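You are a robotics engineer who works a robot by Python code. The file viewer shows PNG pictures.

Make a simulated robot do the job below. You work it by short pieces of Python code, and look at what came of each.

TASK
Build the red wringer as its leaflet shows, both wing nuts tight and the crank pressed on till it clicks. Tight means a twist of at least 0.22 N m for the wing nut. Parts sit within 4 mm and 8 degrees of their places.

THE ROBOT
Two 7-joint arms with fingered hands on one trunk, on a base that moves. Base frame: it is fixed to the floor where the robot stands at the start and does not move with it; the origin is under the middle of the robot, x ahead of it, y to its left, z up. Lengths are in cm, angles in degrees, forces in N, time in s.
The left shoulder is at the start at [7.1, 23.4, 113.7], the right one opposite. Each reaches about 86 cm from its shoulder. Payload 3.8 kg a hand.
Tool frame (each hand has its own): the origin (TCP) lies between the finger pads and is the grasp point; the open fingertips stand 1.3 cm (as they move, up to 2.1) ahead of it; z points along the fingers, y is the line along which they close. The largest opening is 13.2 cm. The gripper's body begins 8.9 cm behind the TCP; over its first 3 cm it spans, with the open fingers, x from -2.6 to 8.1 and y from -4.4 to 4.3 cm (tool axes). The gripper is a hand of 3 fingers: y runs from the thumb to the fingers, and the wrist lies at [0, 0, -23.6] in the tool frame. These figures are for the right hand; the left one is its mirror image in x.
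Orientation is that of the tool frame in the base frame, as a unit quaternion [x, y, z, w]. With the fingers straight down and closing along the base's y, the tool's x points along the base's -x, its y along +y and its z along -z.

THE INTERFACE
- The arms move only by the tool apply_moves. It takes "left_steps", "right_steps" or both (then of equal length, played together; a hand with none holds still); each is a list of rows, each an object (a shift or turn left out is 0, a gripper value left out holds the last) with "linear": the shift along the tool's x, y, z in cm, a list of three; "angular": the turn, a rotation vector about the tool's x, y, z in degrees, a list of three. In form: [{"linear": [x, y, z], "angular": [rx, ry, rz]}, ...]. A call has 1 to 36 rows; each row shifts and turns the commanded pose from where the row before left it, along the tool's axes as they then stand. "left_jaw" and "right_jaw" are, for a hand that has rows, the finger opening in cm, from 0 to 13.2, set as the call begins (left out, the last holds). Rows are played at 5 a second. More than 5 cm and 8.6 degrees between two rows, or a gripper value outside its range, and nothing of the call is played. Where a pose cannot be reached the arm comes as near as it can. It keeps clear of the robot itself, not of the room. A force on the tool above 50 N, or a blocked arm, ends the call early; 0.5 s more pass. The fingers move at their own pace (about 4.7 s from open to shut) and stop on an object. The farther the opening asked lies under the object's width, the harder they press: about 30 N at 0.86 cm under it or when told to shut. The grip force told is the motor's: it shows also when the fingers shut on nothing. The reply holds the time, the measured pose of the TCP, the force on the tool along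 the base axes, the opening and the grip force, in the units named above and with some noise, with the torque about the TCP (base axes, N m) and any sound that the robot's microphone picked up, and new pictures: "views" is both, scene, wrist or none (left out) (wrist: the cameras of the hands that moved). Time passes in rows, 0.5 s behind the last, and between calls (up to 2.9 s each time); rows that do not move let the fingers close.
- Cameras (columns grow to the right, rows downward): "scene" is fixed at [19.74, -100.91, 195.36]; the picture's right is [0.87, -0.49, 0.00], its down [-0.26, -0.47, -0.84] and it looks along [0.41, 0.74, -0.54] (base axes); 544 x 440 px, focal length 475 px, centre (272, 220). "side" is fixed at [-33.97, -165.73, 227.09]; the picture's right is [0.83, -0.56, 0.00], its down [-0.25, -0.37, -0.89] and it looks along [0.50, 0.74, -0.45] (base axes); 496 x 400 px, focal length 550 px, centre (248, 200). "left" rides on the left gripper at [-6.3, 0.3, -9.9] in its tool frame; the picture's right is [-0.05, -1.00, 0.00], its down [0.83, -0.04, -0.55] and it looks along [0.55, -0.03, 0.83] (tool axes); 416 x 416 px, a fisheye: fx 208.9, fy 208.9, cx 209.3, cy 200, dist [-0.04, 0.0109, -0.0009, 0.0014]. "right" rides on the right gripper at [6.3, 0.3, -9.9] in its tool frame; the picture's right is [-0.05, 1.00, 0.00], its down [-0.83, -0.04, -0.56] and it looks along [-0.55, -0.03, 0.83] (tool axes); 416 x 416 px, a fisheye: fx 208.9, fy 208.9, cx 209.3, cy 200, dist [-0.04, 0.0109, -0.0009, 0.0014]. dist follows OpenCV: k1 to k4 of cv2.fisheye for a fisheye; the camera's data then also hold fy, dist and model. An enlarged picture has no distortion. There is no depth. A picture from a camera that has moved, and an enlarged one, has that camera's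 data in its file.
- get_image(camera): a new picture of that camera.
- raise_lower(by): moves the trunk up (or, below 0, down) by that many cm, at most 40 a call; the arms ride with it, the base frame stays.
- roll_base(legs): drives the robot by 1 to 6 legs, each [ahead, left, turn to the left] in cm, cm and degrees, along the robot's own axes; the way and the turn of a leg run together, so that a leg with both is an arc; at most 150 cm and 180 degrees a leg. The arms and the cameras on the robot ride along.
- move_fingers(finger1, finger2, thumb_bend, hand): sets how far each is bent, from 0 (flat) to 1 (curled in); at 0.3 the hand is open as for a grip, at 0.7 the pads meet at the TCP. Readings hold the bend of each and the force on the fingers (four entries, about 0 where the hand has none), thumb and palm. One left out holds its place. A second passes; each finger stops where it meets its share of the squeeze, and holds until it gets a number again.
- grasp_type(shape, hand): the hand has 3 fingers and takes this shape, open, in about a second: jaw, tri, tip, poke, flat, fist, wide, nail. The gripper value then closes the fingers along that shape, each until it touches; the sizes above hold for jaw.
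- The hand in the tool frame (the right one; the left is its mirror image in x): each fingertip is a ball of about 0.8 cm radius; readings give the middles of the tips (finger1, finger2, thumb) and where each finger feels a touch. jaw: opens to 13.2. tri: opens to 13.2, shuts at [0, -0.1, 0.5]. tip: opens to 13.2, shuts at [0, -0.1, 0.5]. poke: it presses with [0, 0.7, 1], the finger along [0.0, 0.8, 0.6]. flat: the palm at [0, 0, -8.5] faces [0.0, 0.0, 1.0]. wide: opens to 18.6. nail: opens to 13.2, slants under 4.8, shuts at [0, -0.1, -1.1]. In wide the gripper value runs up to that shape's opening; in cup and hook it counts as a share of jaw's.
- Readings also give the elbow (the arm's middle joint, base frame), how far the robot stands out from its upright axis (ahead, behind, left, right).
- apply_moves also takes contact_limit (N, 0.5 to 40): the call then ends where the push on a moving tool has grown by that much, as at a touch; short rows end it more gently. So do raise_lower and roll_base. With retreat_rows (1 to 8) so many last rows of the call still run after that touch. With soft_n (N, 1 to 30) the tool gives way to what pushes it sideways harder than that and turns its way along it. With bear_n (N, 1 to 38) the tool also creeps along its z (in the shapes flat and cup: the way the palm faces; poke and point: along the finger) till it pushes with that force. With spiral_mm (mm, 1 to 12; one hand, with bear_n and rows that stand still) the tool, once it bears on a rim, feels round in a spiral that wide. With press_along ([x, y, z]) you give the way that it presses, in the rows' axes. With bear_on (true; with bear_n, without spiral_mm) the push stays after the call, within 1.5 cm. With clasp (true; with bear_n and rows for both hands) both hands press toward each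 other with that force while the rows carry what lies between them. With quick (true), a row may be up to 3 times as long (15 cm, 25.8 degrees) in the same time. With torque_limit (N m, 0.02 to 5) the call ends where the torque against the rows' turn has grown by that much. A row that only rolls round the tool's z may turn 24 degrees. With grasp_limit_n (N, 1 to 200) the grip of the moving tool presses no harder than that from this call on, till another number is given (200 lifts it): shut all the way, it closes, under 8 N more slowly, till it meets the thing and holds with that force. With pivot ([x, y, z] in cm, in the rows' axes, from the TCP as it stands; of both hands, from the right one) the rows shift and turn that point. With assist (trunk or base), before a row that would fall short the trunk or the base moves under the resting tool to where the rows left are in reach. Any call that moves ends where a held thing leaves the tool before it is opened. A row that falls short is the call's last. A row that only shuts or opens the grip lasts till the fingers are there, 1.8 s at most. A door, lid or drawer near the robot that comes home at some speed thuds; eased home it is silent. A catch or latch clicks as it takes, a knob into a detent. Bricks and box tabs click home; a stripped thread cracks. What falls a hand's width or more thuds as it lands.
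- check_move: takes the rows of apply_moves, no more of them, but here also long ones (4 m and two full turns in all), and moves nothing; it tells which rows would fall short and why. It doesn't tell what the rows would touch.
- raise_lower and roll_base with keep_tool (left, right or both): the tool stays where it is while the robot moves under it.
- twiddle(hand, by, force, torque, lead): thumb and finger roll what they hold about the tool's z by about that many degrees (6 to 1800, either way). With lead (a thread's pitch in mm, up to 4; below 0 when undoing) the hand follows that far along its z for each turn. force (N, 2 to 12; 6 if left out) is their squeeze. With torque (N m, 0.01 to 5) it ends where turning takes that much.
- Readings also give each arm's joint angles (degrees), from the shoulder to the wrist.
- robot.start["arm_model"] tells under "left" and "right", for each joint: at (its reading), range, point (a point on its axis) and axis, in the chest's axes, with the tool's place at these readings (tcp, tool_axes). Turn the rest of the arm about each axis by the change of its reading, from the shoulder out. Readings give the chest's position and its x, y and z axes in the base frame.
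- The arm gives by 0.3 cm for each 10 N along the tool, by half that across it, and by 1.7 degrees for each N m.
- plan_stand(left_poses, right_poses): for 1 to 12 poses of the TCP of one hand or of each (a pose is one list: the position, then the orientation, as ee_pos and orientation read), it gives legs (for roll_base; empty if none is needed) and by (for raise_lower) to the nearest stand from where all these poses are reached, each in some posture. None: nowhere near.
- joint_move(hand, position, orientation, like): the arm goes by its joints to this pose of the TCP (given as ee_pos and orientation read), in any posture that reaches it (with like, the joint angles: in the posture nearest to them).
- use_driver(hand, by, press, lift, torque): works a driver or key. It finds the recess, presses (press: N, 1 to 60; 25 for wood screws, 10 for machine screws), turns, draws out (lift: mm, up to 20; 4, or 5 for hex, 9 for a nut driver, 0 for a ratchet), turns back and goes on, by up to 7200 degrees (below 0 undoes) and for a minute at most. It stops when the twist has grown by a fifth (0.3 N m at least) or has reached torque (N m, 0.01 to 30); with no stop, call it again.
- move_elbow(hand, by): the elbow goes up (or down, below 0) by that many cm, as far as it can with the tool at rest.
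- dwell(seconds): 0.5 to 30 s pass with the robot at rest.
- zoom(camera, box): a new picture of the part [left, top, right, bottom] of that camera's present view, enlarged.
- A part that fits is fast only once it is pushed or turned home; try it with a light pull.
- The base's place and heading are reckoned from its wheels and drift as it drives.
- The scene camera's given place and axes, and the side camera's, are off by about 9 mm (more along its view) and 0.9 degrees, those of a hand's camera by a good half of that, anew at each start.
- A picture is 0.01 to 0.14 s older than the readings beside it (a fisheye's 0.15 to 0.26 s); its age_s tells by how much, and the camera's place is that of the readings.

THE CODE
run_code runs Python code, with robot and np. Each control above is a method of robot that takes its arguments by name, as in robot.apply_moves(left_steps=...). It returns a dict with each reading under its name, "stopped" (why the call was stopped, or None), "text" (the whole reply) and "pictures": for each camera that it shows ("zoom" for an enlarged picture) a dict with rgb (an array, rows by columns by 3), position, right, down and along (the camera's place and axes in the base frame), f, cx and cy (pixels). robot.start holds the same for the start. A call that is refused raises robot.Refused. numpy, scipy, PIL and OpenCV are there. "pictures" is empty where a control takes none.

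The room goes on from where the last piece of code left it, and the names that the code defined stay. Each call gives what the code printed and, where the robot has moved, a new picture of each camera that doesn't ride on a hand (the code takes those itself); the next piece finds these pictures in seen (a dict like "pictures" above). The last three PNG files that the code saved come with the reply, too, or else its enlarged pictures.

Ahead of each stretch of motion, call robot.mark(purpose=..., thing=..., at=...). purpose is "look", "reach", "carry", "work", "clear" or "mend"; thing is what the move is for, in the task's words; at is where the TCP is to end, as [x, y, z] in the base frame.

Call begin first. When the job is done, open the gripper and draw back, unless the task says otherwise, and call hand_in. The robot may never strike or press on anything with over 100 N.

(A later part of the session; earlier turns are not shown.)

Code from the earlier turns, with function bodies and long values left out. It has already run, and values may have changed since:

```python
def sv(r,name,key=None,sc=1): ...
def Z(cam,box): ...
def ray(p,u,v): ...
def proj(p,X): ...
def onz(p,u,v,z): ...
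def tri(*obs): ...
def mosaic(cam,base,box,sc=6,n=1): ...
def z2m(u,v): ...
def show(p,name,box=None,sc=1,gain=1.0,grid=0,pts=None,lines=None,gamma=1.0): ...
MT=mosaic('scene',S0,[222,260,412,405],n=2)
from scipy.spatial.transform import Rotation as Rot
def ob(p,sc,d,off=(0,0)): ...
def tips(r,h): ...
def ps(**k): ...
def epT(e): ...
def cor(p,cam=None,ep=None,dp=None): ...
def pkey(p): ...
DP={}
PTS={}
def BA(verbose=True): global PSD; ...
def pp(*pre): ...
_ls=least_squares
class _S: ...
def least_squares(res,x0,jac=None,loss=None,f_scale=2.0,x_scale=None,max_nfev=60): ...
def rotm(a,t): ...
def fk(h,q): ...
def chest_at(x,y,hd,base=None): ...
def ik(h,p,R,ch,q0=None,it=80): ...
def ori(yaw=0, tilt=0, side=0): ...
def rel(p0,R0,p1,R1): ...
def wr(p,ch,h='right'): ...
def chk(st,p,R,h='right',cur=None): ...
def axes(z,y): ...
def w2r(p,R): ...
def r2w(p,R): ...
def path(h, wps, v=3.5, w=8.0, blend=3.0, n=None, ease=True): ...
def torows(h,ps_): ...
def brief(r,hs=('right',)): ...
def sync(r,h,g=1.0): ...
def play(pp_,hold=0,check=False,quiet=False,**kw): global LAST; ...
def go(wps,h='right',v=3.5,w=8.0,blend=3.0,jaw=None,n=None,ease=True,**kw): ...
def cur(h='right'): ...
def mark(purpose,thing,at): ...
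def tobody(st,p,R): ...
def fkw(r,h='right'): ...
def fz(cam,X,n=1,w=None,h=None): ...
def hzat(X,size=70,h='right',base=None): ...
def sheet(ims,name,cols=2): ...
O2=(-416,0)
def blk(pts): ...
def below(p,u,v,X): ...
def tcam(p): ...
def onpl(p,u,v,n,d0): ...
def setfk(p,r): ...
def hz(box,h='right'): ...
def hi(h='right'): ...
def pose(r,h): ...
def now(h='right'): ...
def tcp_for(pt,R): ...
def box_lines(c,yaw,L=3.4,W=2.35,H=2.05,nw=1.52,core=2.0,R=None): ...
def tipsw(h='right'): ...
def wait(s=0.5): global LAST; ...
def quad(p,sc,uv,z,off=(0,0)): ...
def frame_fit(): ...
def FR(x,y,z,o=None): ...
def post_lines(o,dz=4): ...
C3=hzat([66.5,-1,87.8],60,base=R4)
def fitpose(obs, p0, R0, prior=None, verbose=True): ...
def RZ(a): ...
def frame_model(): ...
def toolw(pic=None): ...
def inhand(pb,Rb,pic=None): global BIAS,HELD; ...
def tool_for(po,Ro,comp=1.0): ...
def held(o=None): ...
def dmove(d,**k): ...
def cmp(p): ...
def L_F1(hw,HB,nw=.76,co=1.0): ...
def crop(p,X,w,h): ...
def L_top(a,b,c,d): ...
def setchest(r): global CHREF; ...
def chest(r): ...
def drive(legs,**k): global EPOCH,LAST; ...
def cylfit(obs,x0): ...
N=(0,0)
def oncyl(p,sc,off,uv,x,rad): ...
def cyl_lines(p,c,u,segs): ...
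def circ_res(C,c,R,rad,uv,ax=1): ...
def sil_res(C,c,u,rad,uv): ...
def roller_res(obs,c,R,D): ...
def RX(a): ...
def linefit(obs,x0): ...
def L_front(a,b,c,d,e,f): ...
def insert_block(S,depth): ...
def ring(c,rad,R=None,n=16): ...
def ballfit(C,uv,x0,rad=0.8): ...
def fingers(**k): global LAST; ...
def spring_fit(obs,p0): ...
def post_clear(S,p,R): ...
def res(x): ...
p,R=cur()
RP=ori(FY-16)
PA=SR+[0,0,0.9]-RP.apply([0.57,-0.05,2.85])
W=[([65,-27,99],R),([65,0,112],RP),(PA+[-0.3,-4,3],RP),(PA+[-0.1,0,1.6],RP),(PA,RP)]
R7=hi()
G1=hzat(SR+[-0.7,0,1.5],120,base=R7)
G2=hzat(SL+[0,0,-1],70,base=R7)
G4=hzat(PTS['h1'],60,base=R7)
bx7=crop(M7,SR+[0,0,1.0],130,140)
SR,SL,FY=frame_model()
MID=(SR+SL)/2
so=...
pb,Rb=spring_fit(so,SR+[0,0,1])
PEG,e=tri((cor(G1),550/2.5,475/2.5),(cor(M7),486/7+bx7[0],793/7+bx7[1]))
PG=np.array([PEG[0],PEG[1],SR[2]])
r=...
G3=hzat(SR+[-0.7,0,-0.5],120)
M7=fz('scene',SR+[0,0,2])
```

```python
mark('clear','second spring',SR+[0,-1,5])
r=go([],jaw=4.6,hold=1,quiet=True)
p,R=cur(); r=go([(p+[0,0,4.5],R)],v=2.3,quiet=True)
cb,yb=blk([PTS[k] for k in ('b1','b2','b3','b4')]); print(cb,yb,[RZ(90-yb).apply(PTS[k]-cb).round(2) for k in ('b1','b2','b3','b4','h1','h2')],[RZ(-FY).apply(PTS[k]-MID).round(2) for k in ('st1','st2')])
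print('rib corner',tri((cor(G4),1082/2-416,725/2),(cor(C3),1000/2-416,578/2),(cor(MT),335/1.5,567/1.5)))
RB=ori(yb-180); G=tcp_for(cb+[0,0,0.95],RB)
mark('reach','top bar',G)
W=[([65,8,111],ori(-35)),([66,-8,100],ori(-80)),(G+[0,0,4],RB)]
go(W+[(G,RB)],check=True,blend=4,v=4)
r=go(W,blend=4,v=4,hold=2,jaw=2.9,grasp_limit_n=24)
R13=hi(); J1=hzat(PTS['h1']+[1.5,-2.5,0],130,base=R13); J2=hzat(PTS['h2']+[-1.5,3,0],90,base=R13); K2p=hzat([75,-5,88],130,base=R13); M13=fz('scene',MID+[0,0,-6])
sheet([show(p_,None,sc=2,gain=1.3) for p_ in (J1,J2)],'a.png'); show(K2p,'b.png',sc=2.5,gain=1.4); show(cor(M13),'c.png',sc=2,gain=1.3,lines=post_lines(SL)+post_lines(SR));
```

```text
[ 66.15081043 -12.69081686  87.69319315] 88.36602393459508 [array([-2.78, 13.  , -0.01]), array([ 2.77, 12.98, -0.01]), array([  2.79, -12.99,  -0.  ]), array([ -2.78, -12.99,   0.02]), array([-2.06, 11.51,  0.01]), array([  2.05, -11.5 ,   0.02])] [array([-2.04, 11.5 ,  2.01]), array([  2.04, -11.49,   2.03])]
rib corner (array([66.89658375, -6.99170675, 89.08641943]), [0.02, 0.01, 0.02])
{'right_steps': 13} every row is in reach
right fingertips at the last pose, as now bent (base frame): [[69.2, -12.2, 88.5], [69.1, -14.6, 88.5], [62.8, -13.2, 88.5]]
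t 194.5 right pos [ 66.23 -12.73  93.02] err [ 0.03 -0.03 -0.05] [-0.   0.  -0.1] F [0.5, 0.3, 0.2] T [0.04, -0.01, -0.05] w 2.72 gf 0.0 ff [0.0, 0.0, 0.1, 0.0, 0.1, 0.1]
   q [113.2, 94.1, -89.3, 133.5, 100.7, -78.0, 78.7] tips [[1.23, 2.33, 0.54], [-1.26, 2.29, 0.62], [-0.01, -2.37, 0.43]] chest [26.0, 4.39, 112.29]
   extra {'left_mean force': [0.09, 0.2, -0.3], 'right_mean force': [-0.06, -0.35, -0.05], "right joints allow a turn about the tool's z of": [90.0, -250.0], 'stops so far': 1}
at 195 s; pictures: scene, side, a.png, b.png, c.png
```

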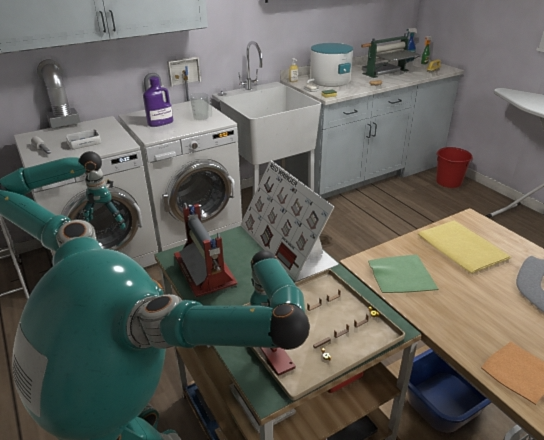

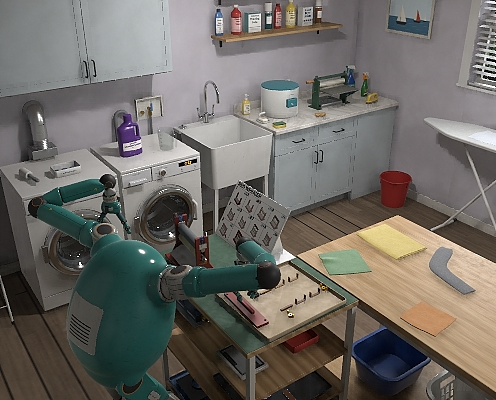

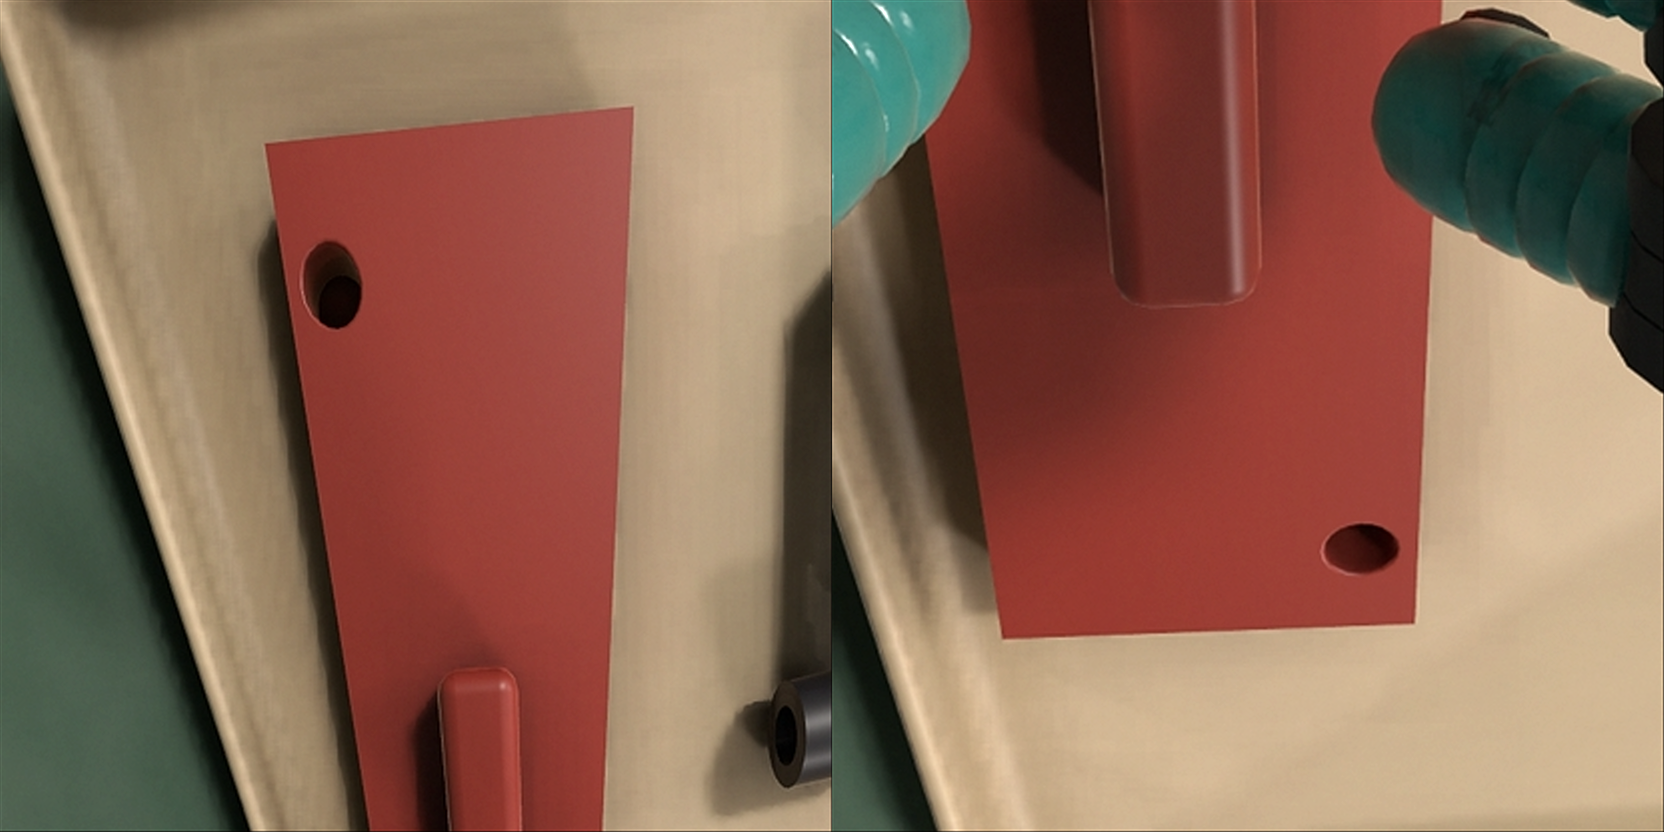

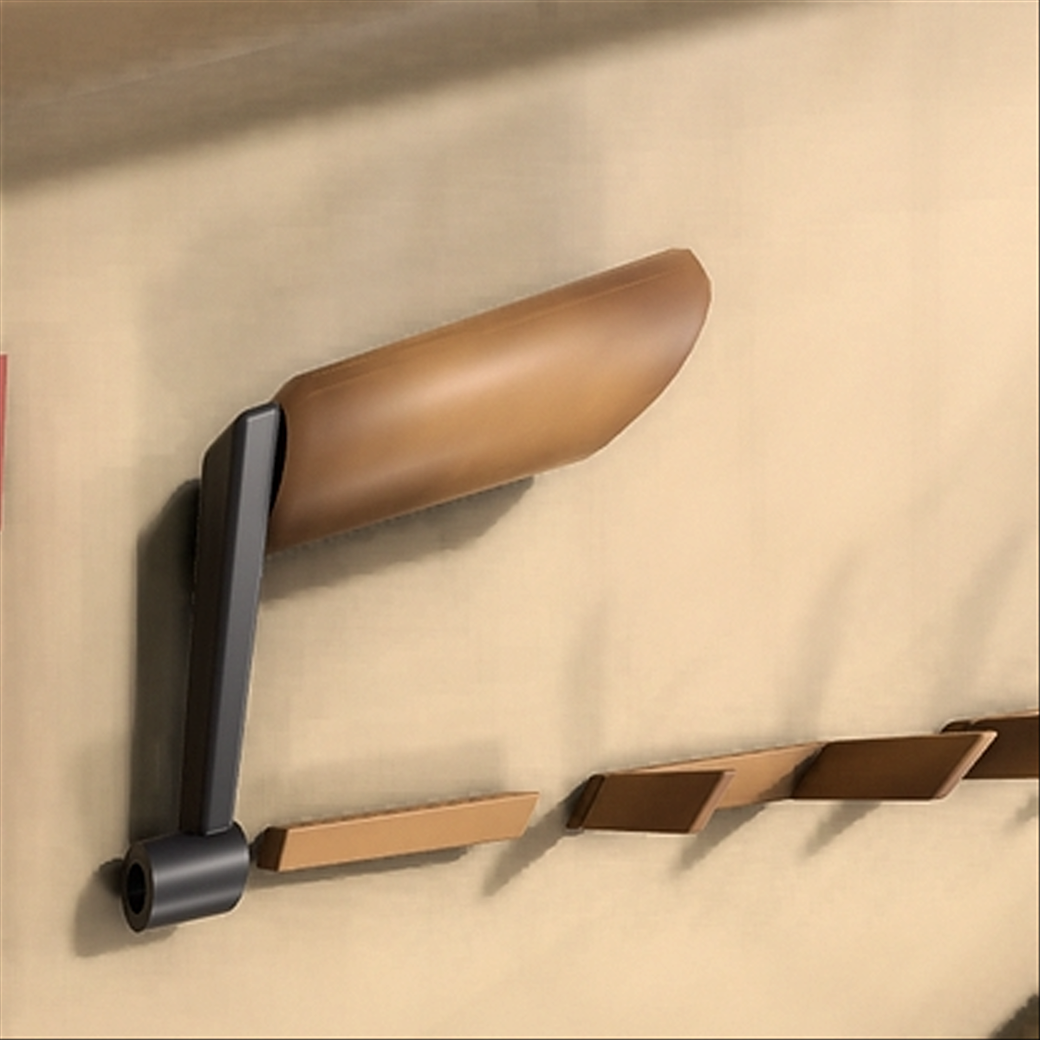

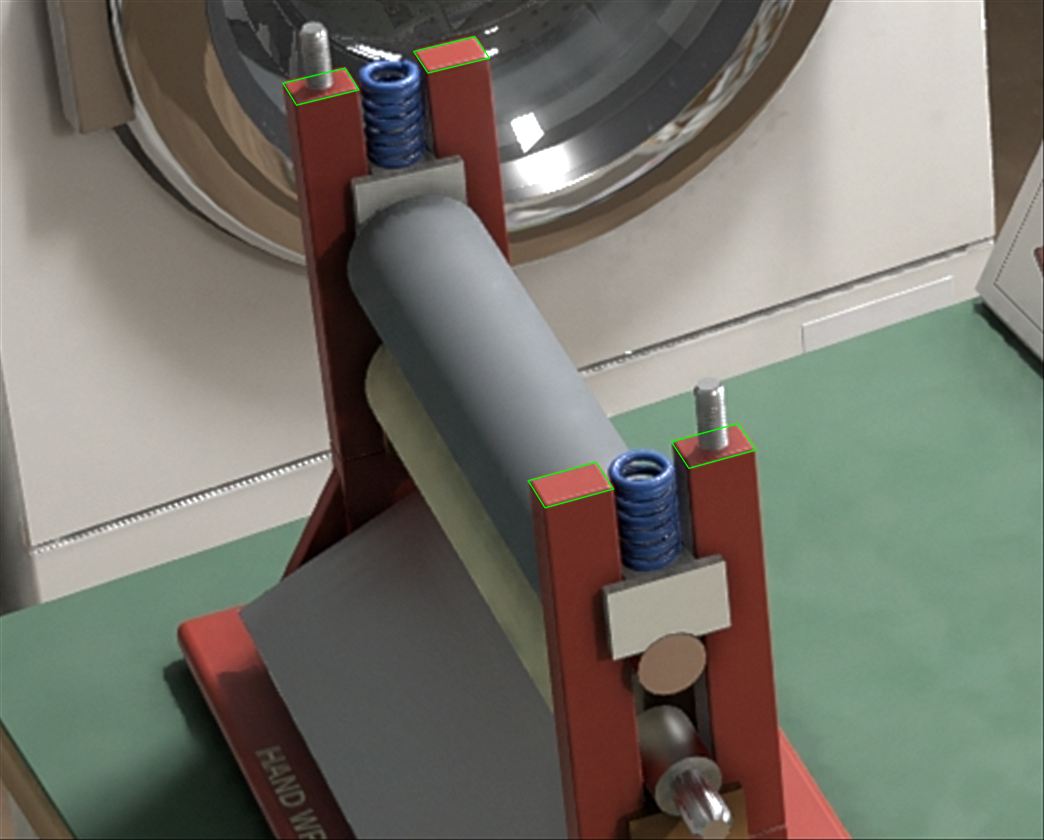

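```python
import inspect
print(cur(), now(), G)
```

```text
(array([ 66.2007901 , -12.69224258,  93.07319315]), Rotation.from_matrix(array([[ 0.0285144 ,  0.99959338, -0.        ],
                            [ 0.99959338, -0.0285144 ,  0.        ],
                            [ 0.        , -0.        , -1.        ]]))) (array([ 66.22869185, -12.72550265,  93.02464901]), Rotation.from_matrix(array([[ 0.03104892,  0.99951783, -0.00025047],
                            [ 0.99951786, -0.03104895, -0.000114  ],
                            [-0.00012172, -0.00024681, -0.99999996]]))) [ 66.2007901  -12.69224258  89.07319315]
at 195 s; pictures: none, as the robot has not moved
```

```python
ob(J1,2,{'b1':(264,144),'b2':(634,106),'h1':(331,284)})
ob(J2,2,{'b4':(1003,639),'b3':(1415,623),'h2':(1360,549)},O2)
BA(False)
for k in ['b1','b2','b3','b4','h1','h2','st1','st2','n1','n2','hub']: print(k,PTS[k].round(2))
print(np.linalg.norm(PTS['h1']-PTS['h2']),np.linalg.norm(PTS['st1']-PTS['st2']))
BM={'b1':(-2.78,13,0),'b2':(2.78,13,0),'b3':(2.78,-13,0),'b4':(-2.78,-13,0),'h1':(-2.05,11.5,0),'h2':(2.05,-11.5,0)}
pb,Rb=fitpose([(cor(J1),2,N,[(BM['b1'],264,144),(BM['b2'],634,106),(BM['h1'],331,284)]),(cor(J2),2,O2,[(BM['b4'],1003,639),(BM['b3'],1415,623),(BM['h2'],1360,549)])],cb,RZ(yb-90))
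print(pb.round(2),np.degrees(Rb.as_rotvec()).round(2))
A=hi(); show(cor(A),'a.png',sc=2.4,pts=tipsw())
```

```text
b1 [63.74  0.38 87.68]
b2 [69.31  0.21 87.69]
b3 [ 68.57 -25.75  87.69]
b4 [ 63.   -25.6   87.71]
h1 [64.43 -1.12 87.7 ]
h2 [ 67.87 -24.24  87.71]
st1 [ 63.11  40.99 108.79]
st2 [ 65.58  17.77 108.81]
n1 [ 78.29 -26.96  87.75]
n2 [101.45 -20.41  87.77]
hub [73.04 -8.67 87.68]
23.369339040812665 23.351211408089373
fit rms 0.62 max 1.2 sd [0.01 0.03 0.03 0.22 0.34 0.05]
[ 66.15 -12.71  87.71] [ 0.11  0.25 -1.67]
at 195 s; pictures: a.png
```

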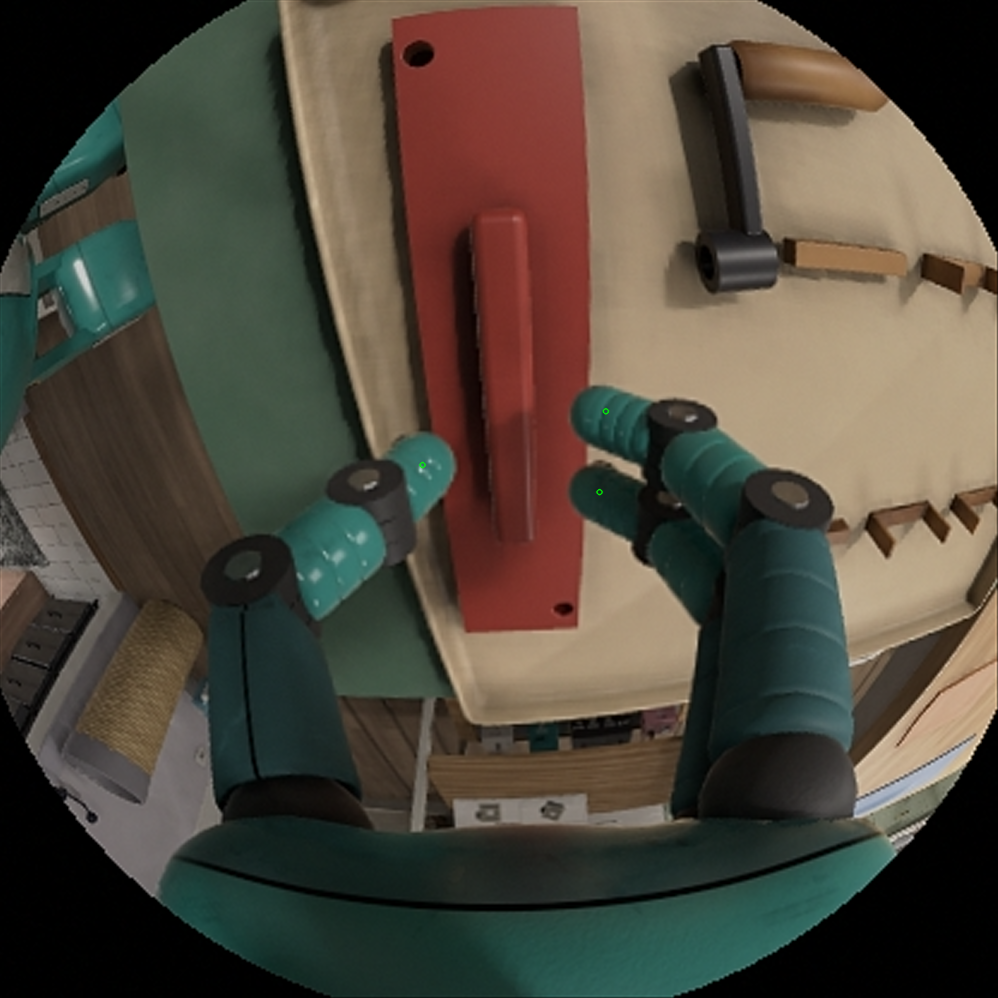

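```python
G=tcp_for(pb+[0,0,0.93],RB)
r=go([(cmp(G),RB)],v=1.5,contact_limit=5)
print(now()[0],G)
if not r['stopped']:
    r=go([],jaw=0.6,hold=3,grasp_limit_n=24)
    print(r['text'])
A=hi(); show(cor(A),'a.png',sc=2.4,pts=tipsw())
```

```text
t 196.6 right pos [ 66.28 -12.69  89.18] err [ 0.1  -0.01  0.06] [ 0.  -0.2 -0.2] F [-0.4, 0.6, 0.6] T [-0.02, 0.02, 0.02] w 2.74 gf 0.1 ff [0.0, 0.0, 0.0, 0.0, 0.1, 0.0]
   q [108.1, 92.2, -91.3, 133.9, 94.4, -73.5, 80.6] tips [[1.23, 2.33, 0.54], [-1.23, 2.14, 0.6], [-0.01, -2.37, 0.43]] chest [25.99, 4.39, 112.29]
   extra {"right joints allow a turn about the tool's z of": [90.0, -250.0], 'stops so far': 1}
[ 66.28013966 -12.68612425  89.17969682] [ 66.20330648 -12.71071     89.06802685]
t 197.8 right pos [ 66.23 -12.67  89.12] err [0.05 0.01 0.  ] [ 0.1 -0.2 -0.1] F [-0.5, -0.1, -0.2] T [0.0, -0.05, 0.01] w 1.57 gf 23.8 ff [10.3, 9.2, 0.0, 0.0, 19.8, 0.0]
   q [108.0, 92.2, -91.3, 134.0, 94.3, -73.4, 80.6] tips [[1.15, 1.43, 0.41], [-1.19, 1.41, 0.35], [0.01, -1.39, 0.33]] chest [26.0, 4.39, 112.29]
   extra {'left_mean force': [0.11, -0.05, -0.19], 'right_mean force': [0.07, -0.03, -0.02], 'right_touch': [[1.13, 0.86, 0.32], [-1.15, 0.77, 0.47], [-0.03, -0.81, 0.32]], "right joints allow a turn about the tool's z of": [90.0, -250.0], 'stops so far': 1}
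time: 197.8
left_ee_pos: [36.3, 50.42, 103.96]
left_orientation: [-0.34, 0.941, -0.001, 0.0]
left_force: [0.3, 0.6, 0.1]
left_mean force: [0.11, -0.05, -0.19]
left_torque: [0.01, -0.02, 0.0]
left_grip_width: 13.19
left_grip_force: 0.1
left_shape: jaw
left_bend: [0.3, 0.3, 0.3]
left_finger forces: [0.1, 0.1, 0.0, 0.1, 0.1, 0.1]
left_fingertips: [[-1.23, 7.35, 0.51], [1.16, 7.41, 0.51], [-0.05, -7.47, 0.38]]
left_joint angles: [113.5, 137.0, -73.1, 136.0, -61.6, 98.1, -38.2]
left_elbow: [7.23, 54.24, 122.01]
right_ee_pos: [65.94, -13.19, 89.03]
right_orientation: [0.72, 0.694, 0.0, 0.001]
right_force: [-0.5, -0.1, -0.2]
right_mean force: [0.07, -0.03, -0.02]
right_torque: [0.0, -0.05, 0.01]
right_grip_width: 1.57
right_grip_force: 23.8
right_shape: jaw
right_bend: [0.67, 0.67, 0.66]
right_finger forces: [10.3, 9.2, 0.0, 0.0, 19.8, 0.0]
right_fingertips: [[1.15, 1.43, 0.41], [-1.19, 1.41, 0.35], [0.01, -1.39, 0.33]]
right_touch: [[1.13, 0.86, 0.32], [-1.15, 0.77, 0.47], [-0.03, -0.81, 0.32]]
right_joint angles: [108.0, 92.2, -91.3, 134.0, 94.3, -73.4, 80.6]
right_elbow: [57.39, -40.62, 120.94]
right joints allow a turn about the tool's z of: [90.0, -250.0]
trunk travel left (down, up): [-42.1, 6.1]
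robot x, y, heading: [23.38, 3.85, 14.3]
stands out: [42.6, 28.0, 60.5, 58.9]
chest position: [26.0, 4.39, 112.29]
chest axes: [[0.9047, 0.2354, -0.355], [-0.2518, 0.9678, 0.0], [0.3436, 0.0894, 0.9349]]
stops so far: 1
at 198 s; pictures: scene, side, a.png
```

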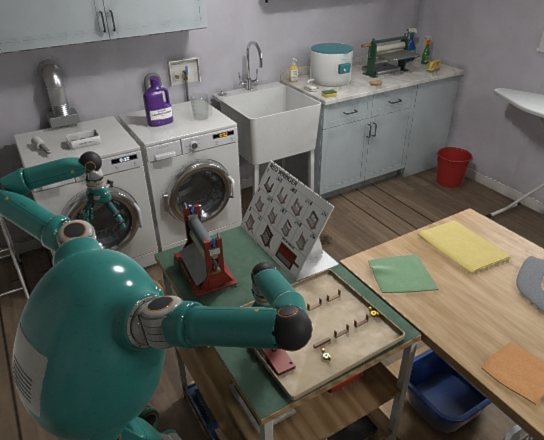

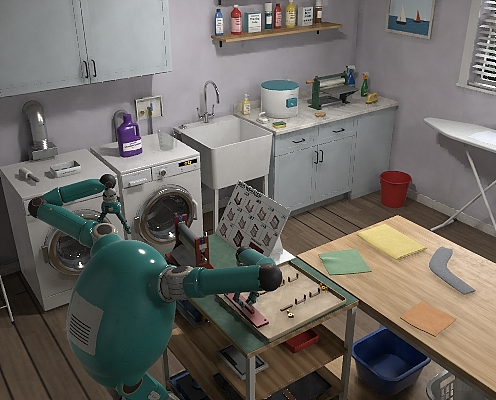

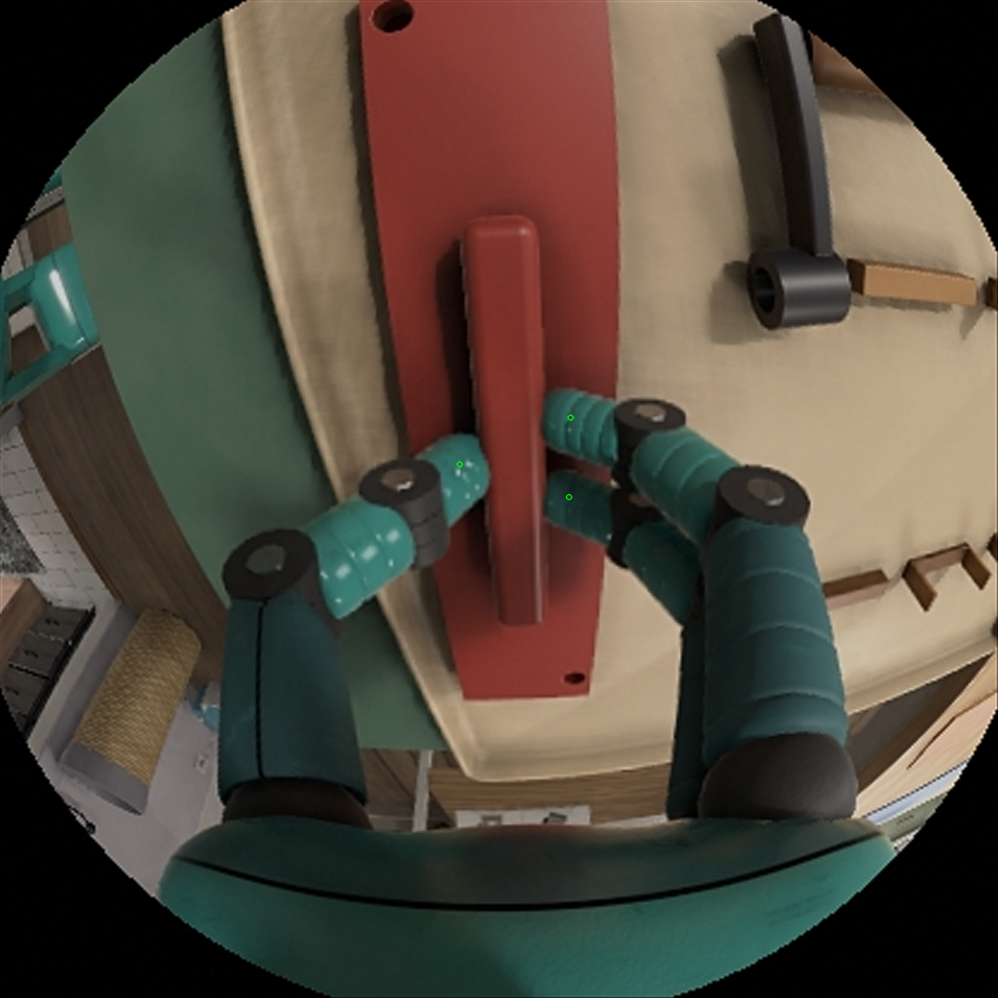

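```python
A0=A
inhand(pb,Rb,A)
MID=(PTS['st1']+PTS['st2'])/2-[0,0,2.0]
d=PTS['st1']-PTS['st2']; e=PTS['h1']-PTS['h2']
dy=np.degrees(np.arctan2(d[1],d[0])-np.arctan2(e[1],e[0])); print(dy,MID)
RT=RZ(-1.67+dy)
pT,RhT=tool_for(MID+[0,0,2.0+1.1+2.0],RT,comp=0)
print(pT)
w1=(np.array([66.0,-12.0,98.0]),RB); w2=(np.array([64.8,-3.0,113.6]),RhT)
go([w1,w2,(pT,RhT)],check=True)
mark('carry','top bar',pT-[0,0,4])
r=go([w1,w2],v=3.0,hold=2)
A=hi(); sheet([show(cor(A0),None,sc=2),show(cor(A),None,sc=2)],'a.png')
```

```text
held [-0.04 -0.08  1.41] bias [0. 0. 0.]
-2.408045365424571 [ 64.34251509  29.37755284 106.79693795]
[ 64.41179701  29.41659905 113.30741266]
{'right_steps': 19} every row is in reach
right fingertips at the last pose, as now bent (base frame): [[65.9, 29.9, 112.8], [65.7, 27.5, 112.8], [63.0, 28.9, 112.9]]
t 200.4 right pos [ 64.83  -3.   113.61] err [0.03 0.   0.01] [0.1 0.3 0.4] F [0.5, 0.4, -5.4] T [0.0, -0.01, 0.01] w 1.56 gf 24.0 ff [9.9, 9.3, 0.1, 0.1, 19.3, 0.1]
   q [136.0, 76.1, -75.3, 113.7, 125.3, -101.5, 90.4] tips [[1.15, 1.43, 0.41], [-1.19, 1.41, 0.35], [-0.01, -1.31, 0.32]] chest [26.11, 4.37, 112.25]
   extra {'left_mean force': [-0.24, 0.03, 0.14], 'right_mean force': [0.38, 0.04, -5.91], 'right_touch': [[1.05, 0.84, 0.38], [-1.17, 0.84, 0.39], [-0.08, -0.66, 0.37]], "right joints allow a turn about the tool's z of": [90.0, -270.0], 'stops so far': 1}
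at 200 s; pictures: scene, side, a.png
```

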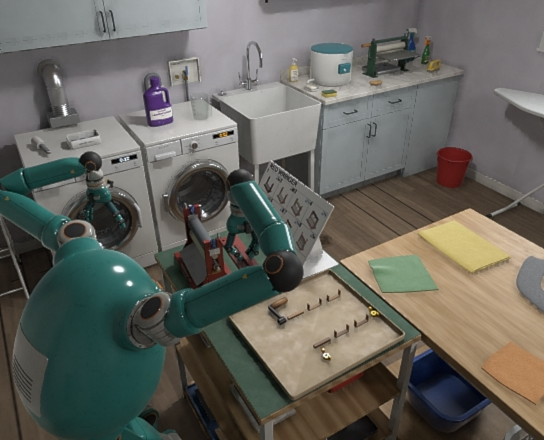

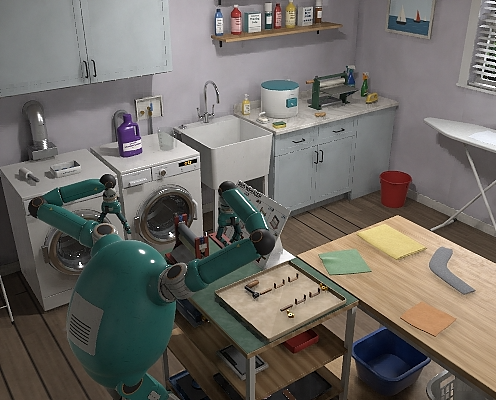

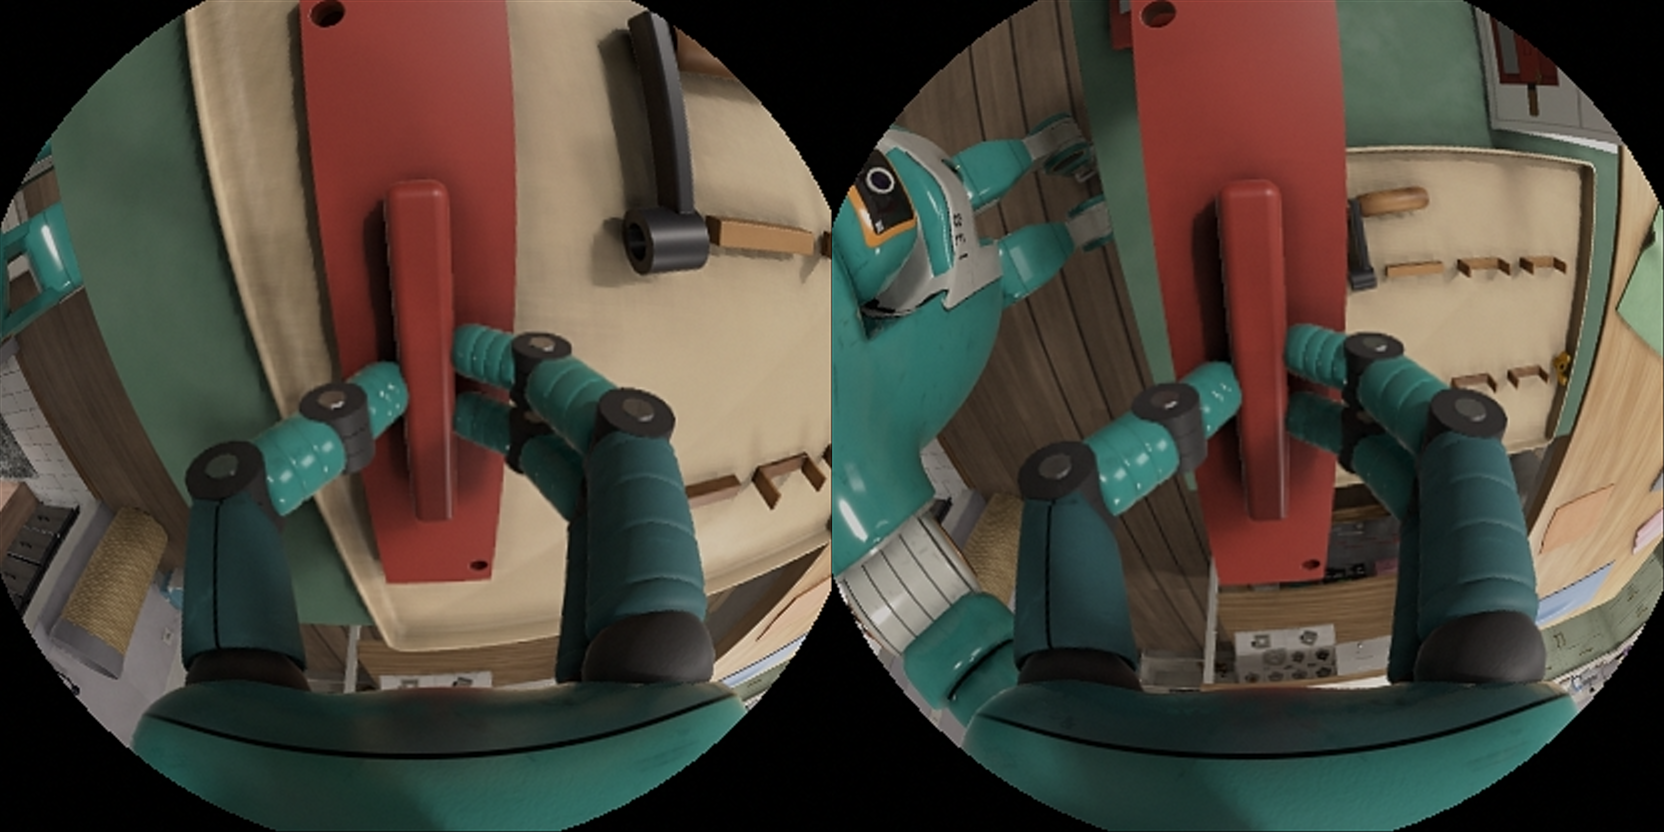

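```python
r=go([(pT,RhT)],v=3.5,hold=2)
A=hi()
po,Ro=held(MID)
L1=hzat(po+Ro.apply([-1,9,0]),120,base=A); L2=hzat(po+Ro.apply([0,-11,0]),80,base=A)
Sa=fz('scene',MID+[0,0,2]); Da=fz('side',MID+[0,0,2])
show(cor(A),'a.png',sc=2.4,pts=[PTS[k] for k in ['pl1','pl4','pl2','tc1','tc2','hub','n1','n2','st1','st2']])
sheet([show(cor(L1),None,sc=2),show(cor(L2),None,sc=2)],'b.png')
print(Sa['rgb'].shape,Da['rgb'].shape)
sheet([show(cor(Sa),None,sc=2,gain=1.3),show(cor(Da),None,sc=2,gain=1.3)],'c.png')
```

```text
t 203.1 right pos [ 64.44  29.35 113.22] err [ 0.03 -0.06 -0.09] [0.1 0.2 0.4] F [-0.4, 0.6, -6.3] T [0.01, -0.01, -0.01] w 1.56 gf 24.0 ff [10.2, 9.1, 0.0, 0.0, 19.3, 0.0]
   q [143.2, 16.2, -81.5, 52.1, 119.8, -100.3, 87.6] tips [[1.15, 1.43, 0.41], [-1.19, 1.41, 0.35], [-0.01, -1.31, 0.32]] chest [25.94, 4.38, 112.36]
   extra {'left_mean force': [0.17, 0.0, 0.21], 'right_mean force': [0.04, 1.1, -5.26], 'right_touch': [[1.21, 0.8, 0.38], [-1.18, 0.91, 0.38], [0.0, -0.69, 0.38]], "right joints allow a turn about the tool's z of": [90.0, -260.0], 'stops so far': 1}
held rel [ 0.03 -0.06  5.01] [0.  0.2 0.3]
(420, 522, 3) (378, 474, 3)
at 203 s; pictures: scene, side, a.png, b.png
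```

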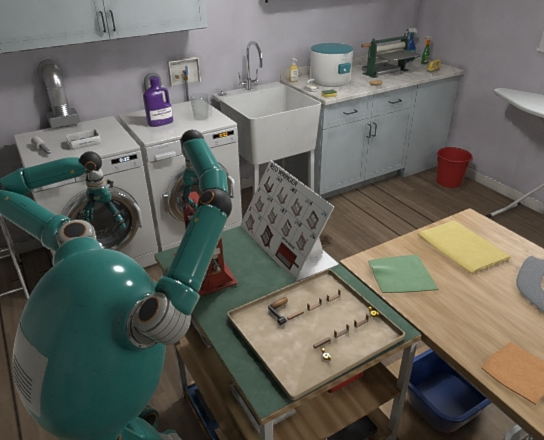

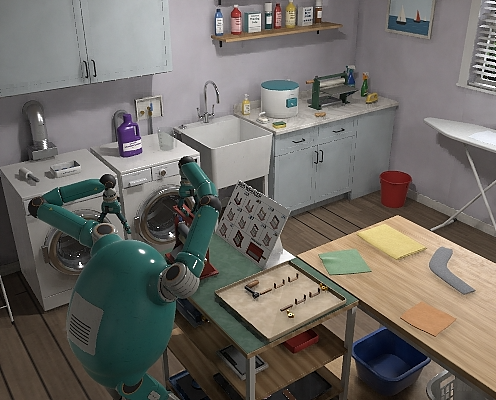

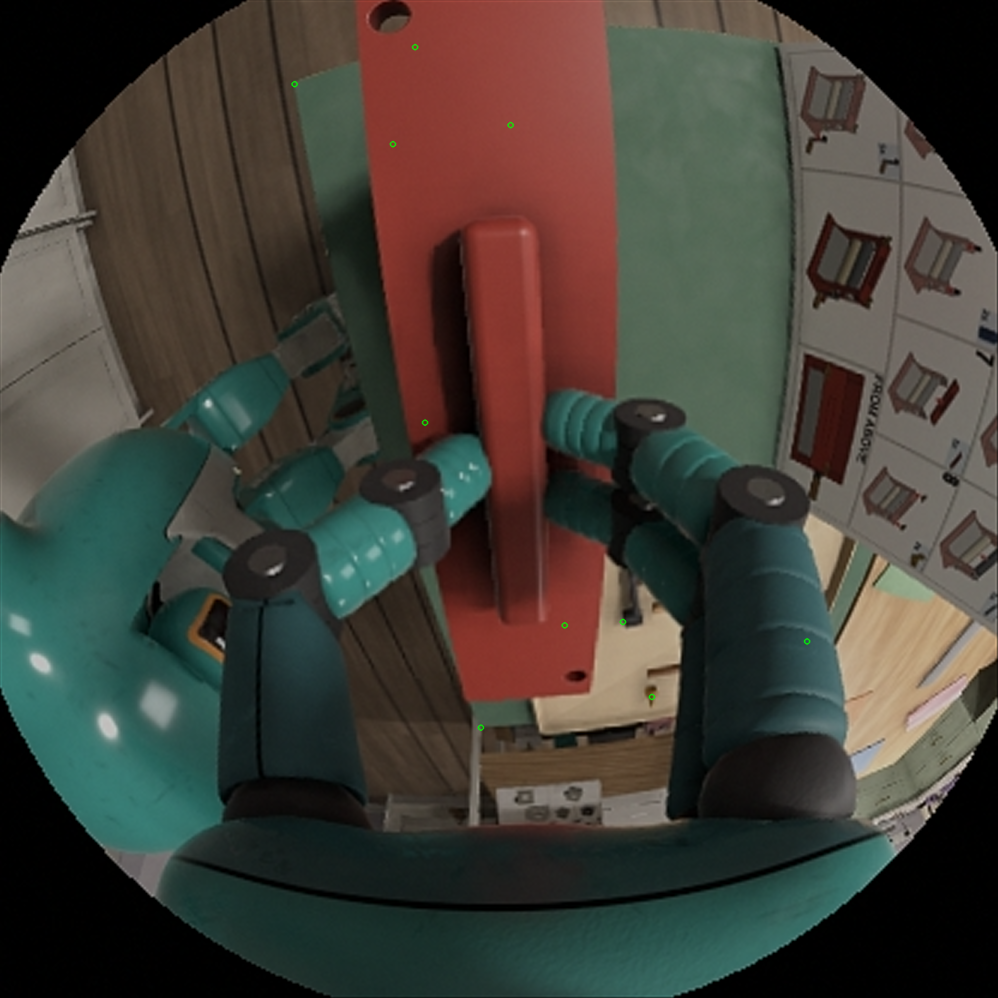

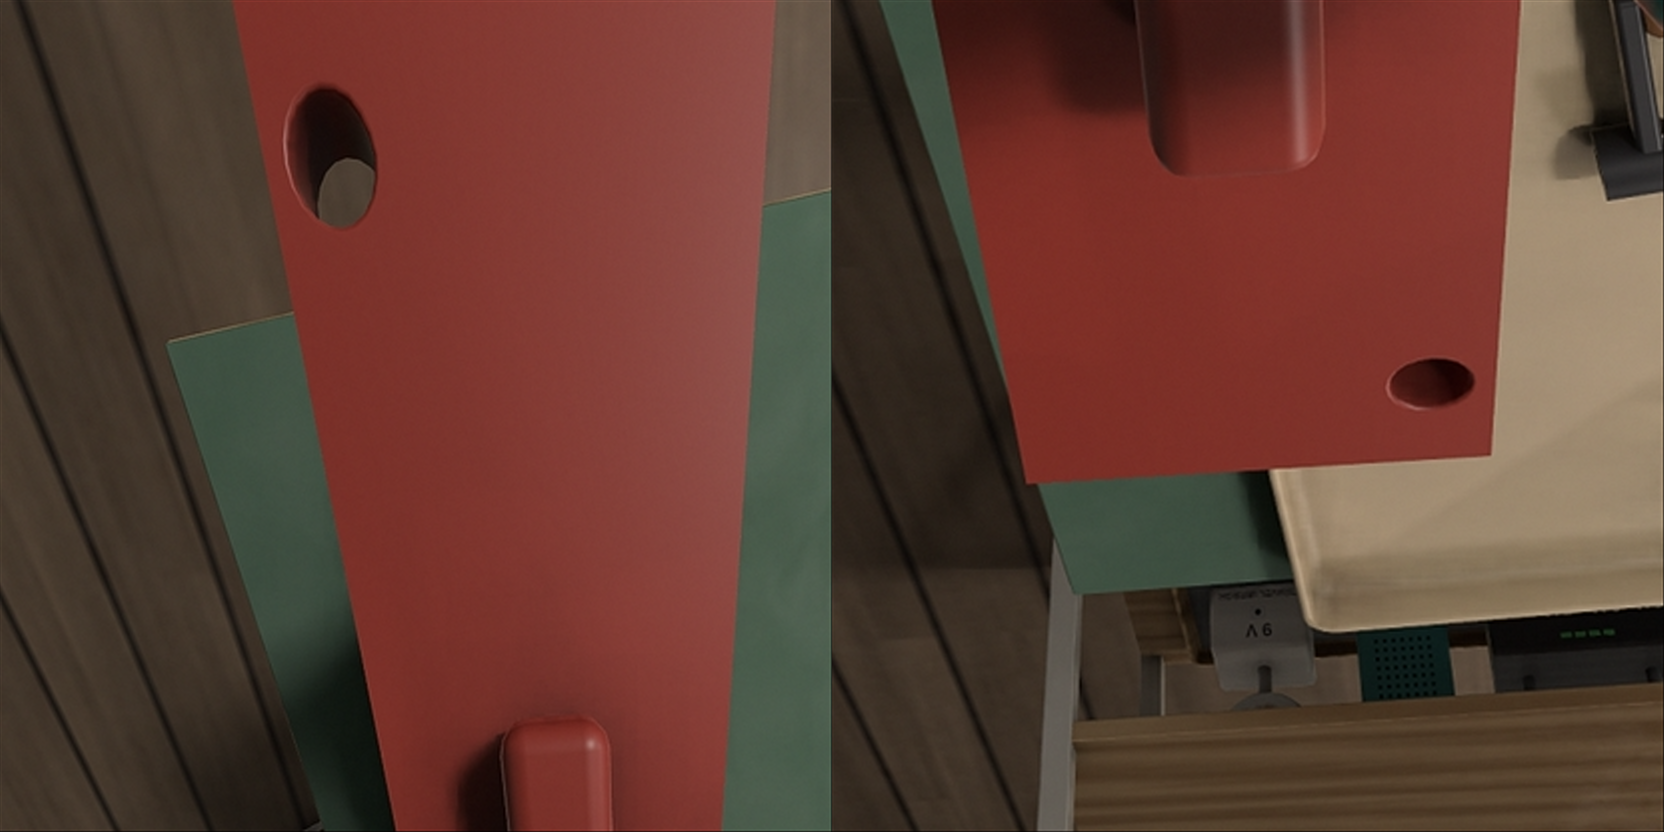

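```python
ob(L1,2,{'tc1':(168,342)}); ob(L2,2,{'tc2':(1073,594)},O2)
BA(False); print(DP[pkey(L1)].round(2))
pb2,Rb2=fitpose([(cor(L1),2,N,[(BM['h1'],331,158)]),(cor(L2),2,O2,[(BM['b4'],1027,484),(BM['b3'],1491,455),(BM['h2'],1431,384)])],po,Ro,prior=[.2,.2,.2,2,2,2])
print(RZ(-FY).apply(pb2-MID).round(2),np.degrees((RT.inv()*Rb2).as_rotvec()).round(2))
for k,s in (('h1','st1'),('h2','st2')): print((pb2+Rb2.apply(BM[k])-PTS[s]).round(2))
def bar_lines(p,R,t=1.05):
    c=[p+R.apply(BM[k]) for k in ('b1','b2','b3','b4')]
    L=[(c[i],c[(i+1)%4]) for i in range(4)]
    for k in('h1','h2'):
        for dz in (0,-t):
            q=[p+R.apply(np.array(BM[k])+[0.485*np.cos(a),0.485*np.sin(a),dz]) for a in np.linspace(0,2*np.pi,25)]
            L+=list(zip(q[:-1],q[1:]))[::2]
    return L
sheet([show(cor(L1),None,sc=2,lines=bar_lines(pb2,Rb2),pts=[PTS['tc1']]),show(cor(L2),None,sc=2,lines=bar_lines(pb2,Rb2),pts=[PTS['tc2']])],'b.png')
sheet([show(cor(Sa),None,sc=2,gain=1.3,pts=[pb2+Rb2.apply(BM[k]) for k in BM]+[PTS['st1'],PTS['st2']]),show(cor(Da),None,sc=2,gain=1.3,pts=[pb2+Rb2.apply(BM[k]) for k in BM]+[PTS['st1'],PTS['st2']])],'c.png')
```

```text
[-0.01 -0.02 -0.01 -0.    0.01  0.06]
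fit rms 0.14 max 0.3 sd [0.02 0.08 0.07 0.56 0.4  0.09]
[ 0.08 -0.01  5.04] [-0.32  1.46  1.01]
[-0.13 -0.04  3.04]
[ 0.27 -0.    3.05]
at 203 s; pictures: b.png
```

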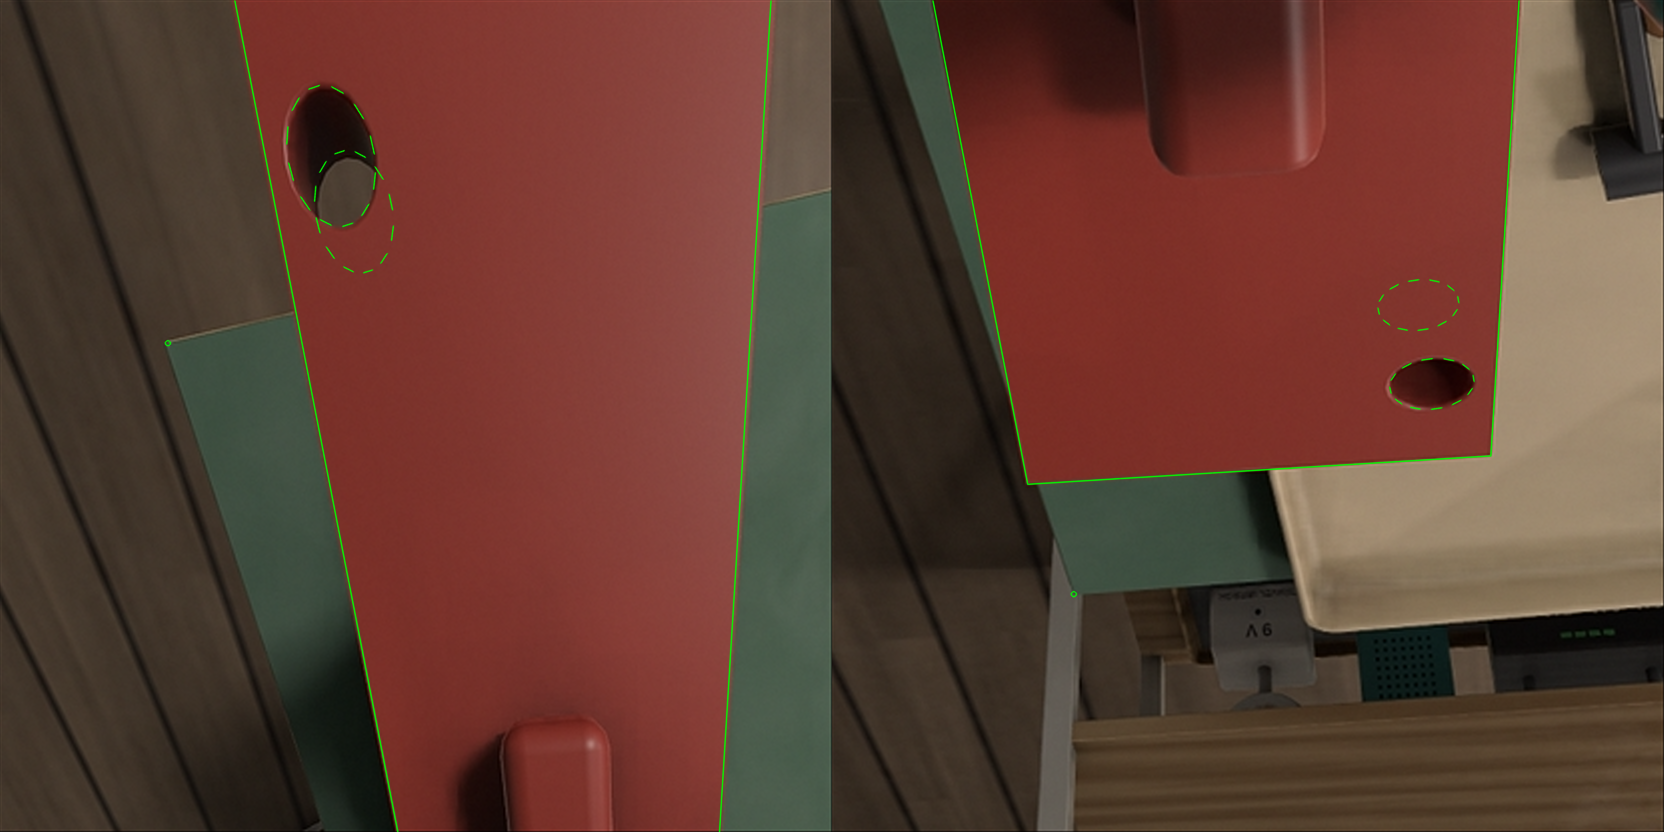

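```python
def line_res(C,a,b,uv):
    q=proj(C,np.array([a,b])); d=q[1]-q[0]; n=np.array([-d[1],d[0]])/np.linalg.norm(d)
    return (np.array(uv)-q[0])@n
def fitbar(C1,C2,h1,eL,eR,b4,b3,h2,po,Ro):
    def res(x):
        R=Rot.from_rotvec(np.radians(x[3:]))*Ro; p=po+x[:3]; W=lambda m:p+R.apply(m)
        o=[(proj(C1,W([BM['h1']]))[0]-np.array(h1)/2)/1.0]
        o.append(line_res(C1,W([-2.78,0,0]),W([-2.78,12,0]),np.array(eL)/2)/0.7)
        o.append(line_res(C1,W([2.78,0,0]),W([2.78,12,0]),np.array(eR)/2)/0.7)
        o.append(((proj(C2,W([BM['b4'],BM['b3'],BM['h2']]))-(np.array([b4,b3,h2])/2+O2))/0.8).ravel())
        o.append(x/np.array([.15,.1,.08,0.5,2,2])); return np.concatenate(o)
    s=_ls(res,np.zeros(6),method='lm'); print(s.fun.round(1))
    p,R=po+s.x[:3],Rot.from_rotvec(np.radians(s.x[3:]))*Ro
    print(RZ(-FY).apply(p-MID).round(2),np.degrees((RT.inv()*R).as_rotvec()).round(2))
    for k,t in (('h1','st1'),('h2','st2')): print((p+R.apply(np.array(BM[k])-[0,0,1.2])-PTS[t]).round(2))
    return p,R
pb2,Rb2=fitbar(cor(L1),cor(L2),(331,158),[(233,0),(293,313),(396,831)],[(776,0),(763,206),(723,831)],(1027,484),(1491,455),(1431,384),po,Ro)
inhand(pb2,Rb2,L1)
r=go([tool_for(MID+[0,0,3.45],RT)],v=0.8,hold=2,contact_limit=3)
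A=hi()
po,Ro=held(MID)
L1=hzat(po+Ro.apply([-1,9,0]),120,base=A); L2=hzat(po+Ro.apply([0,-11,0]),80,base=A); L3=hzat(po+Ro.apply(BM['h1']),70,base=A)
def stud_lines(s):
    q=[PTS[s]+[0.29*np.cos(a),0.29*np.sin(a),0] for a in np.linspace(0,2*np.pi,25)]
    return list(zip(q[:-1],q[1:]))[::2]
sheet([show(cor(L1),None,sc=2),show(cor(L2),None,sc=2)],'b.png')
sheet([show(cor(L3),None,sc=2,gain=1.5),show(cor(L3),None,sc=2,gain=1.5,lines=bar_lines(po,Ro,1.2)+stud_lines('st1'))],'c.png')
```

```text
[-0.4 -0.1  0.3 -1.  -0.5 -0.2  0.2  1.2  0.8 -0.1 -0.8 -0.   0.2  0.4  0.4 -0.2  1.2  0.4  0.7  0.3]
[ 0.09 -0.07  5.11] [0.15 1.57 0.96]
[-0.14 -0.1   2.01]
[ 0.24 -0.07  1.81]
held [-0.03  0.01  1.31] bias [-0.   -0.02 -0.01]
t 204.3 right pos [ 64.22  29.45 111.59] err [-0.05 -0.05 -0.06] [-0.   0.2  0. ] F [-0.4, -0.5, -5.0] T [0.01, 0.0, 0.0] w 1.56 gf 23.9 ff [10.1, 9.2, 0.0, 0.0, 19.4, 0.0]
   q [142.4, 16.7, -82.2, 56.2, 118.4, -98.0, 91.2] tips [[1.15, 1.43, 0.41], [-1.19, 1.41, 0.35], [-0.01, -1.31, 0.32]] chest [25.94, 4.39, 112.36]
   extra {'left_mean force': [-0.11, -0.19, -0.1], 'right_mean force': [-0.16, -0.04, -5.71], 'right_touch': [[1.11, 0.89, 0.39], [-1.21, 0.83, 0.42], [0.02, -0.77, 0.34]], "right joints allow a turn about the tool's z of": [100.0, -260.0], 'stops so far': 1}
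held rel [-0.08  0.    3.48] [-0.1 -0.1 -0.4]
at 204 s; pictures: scene, side, b.png, c.png
```

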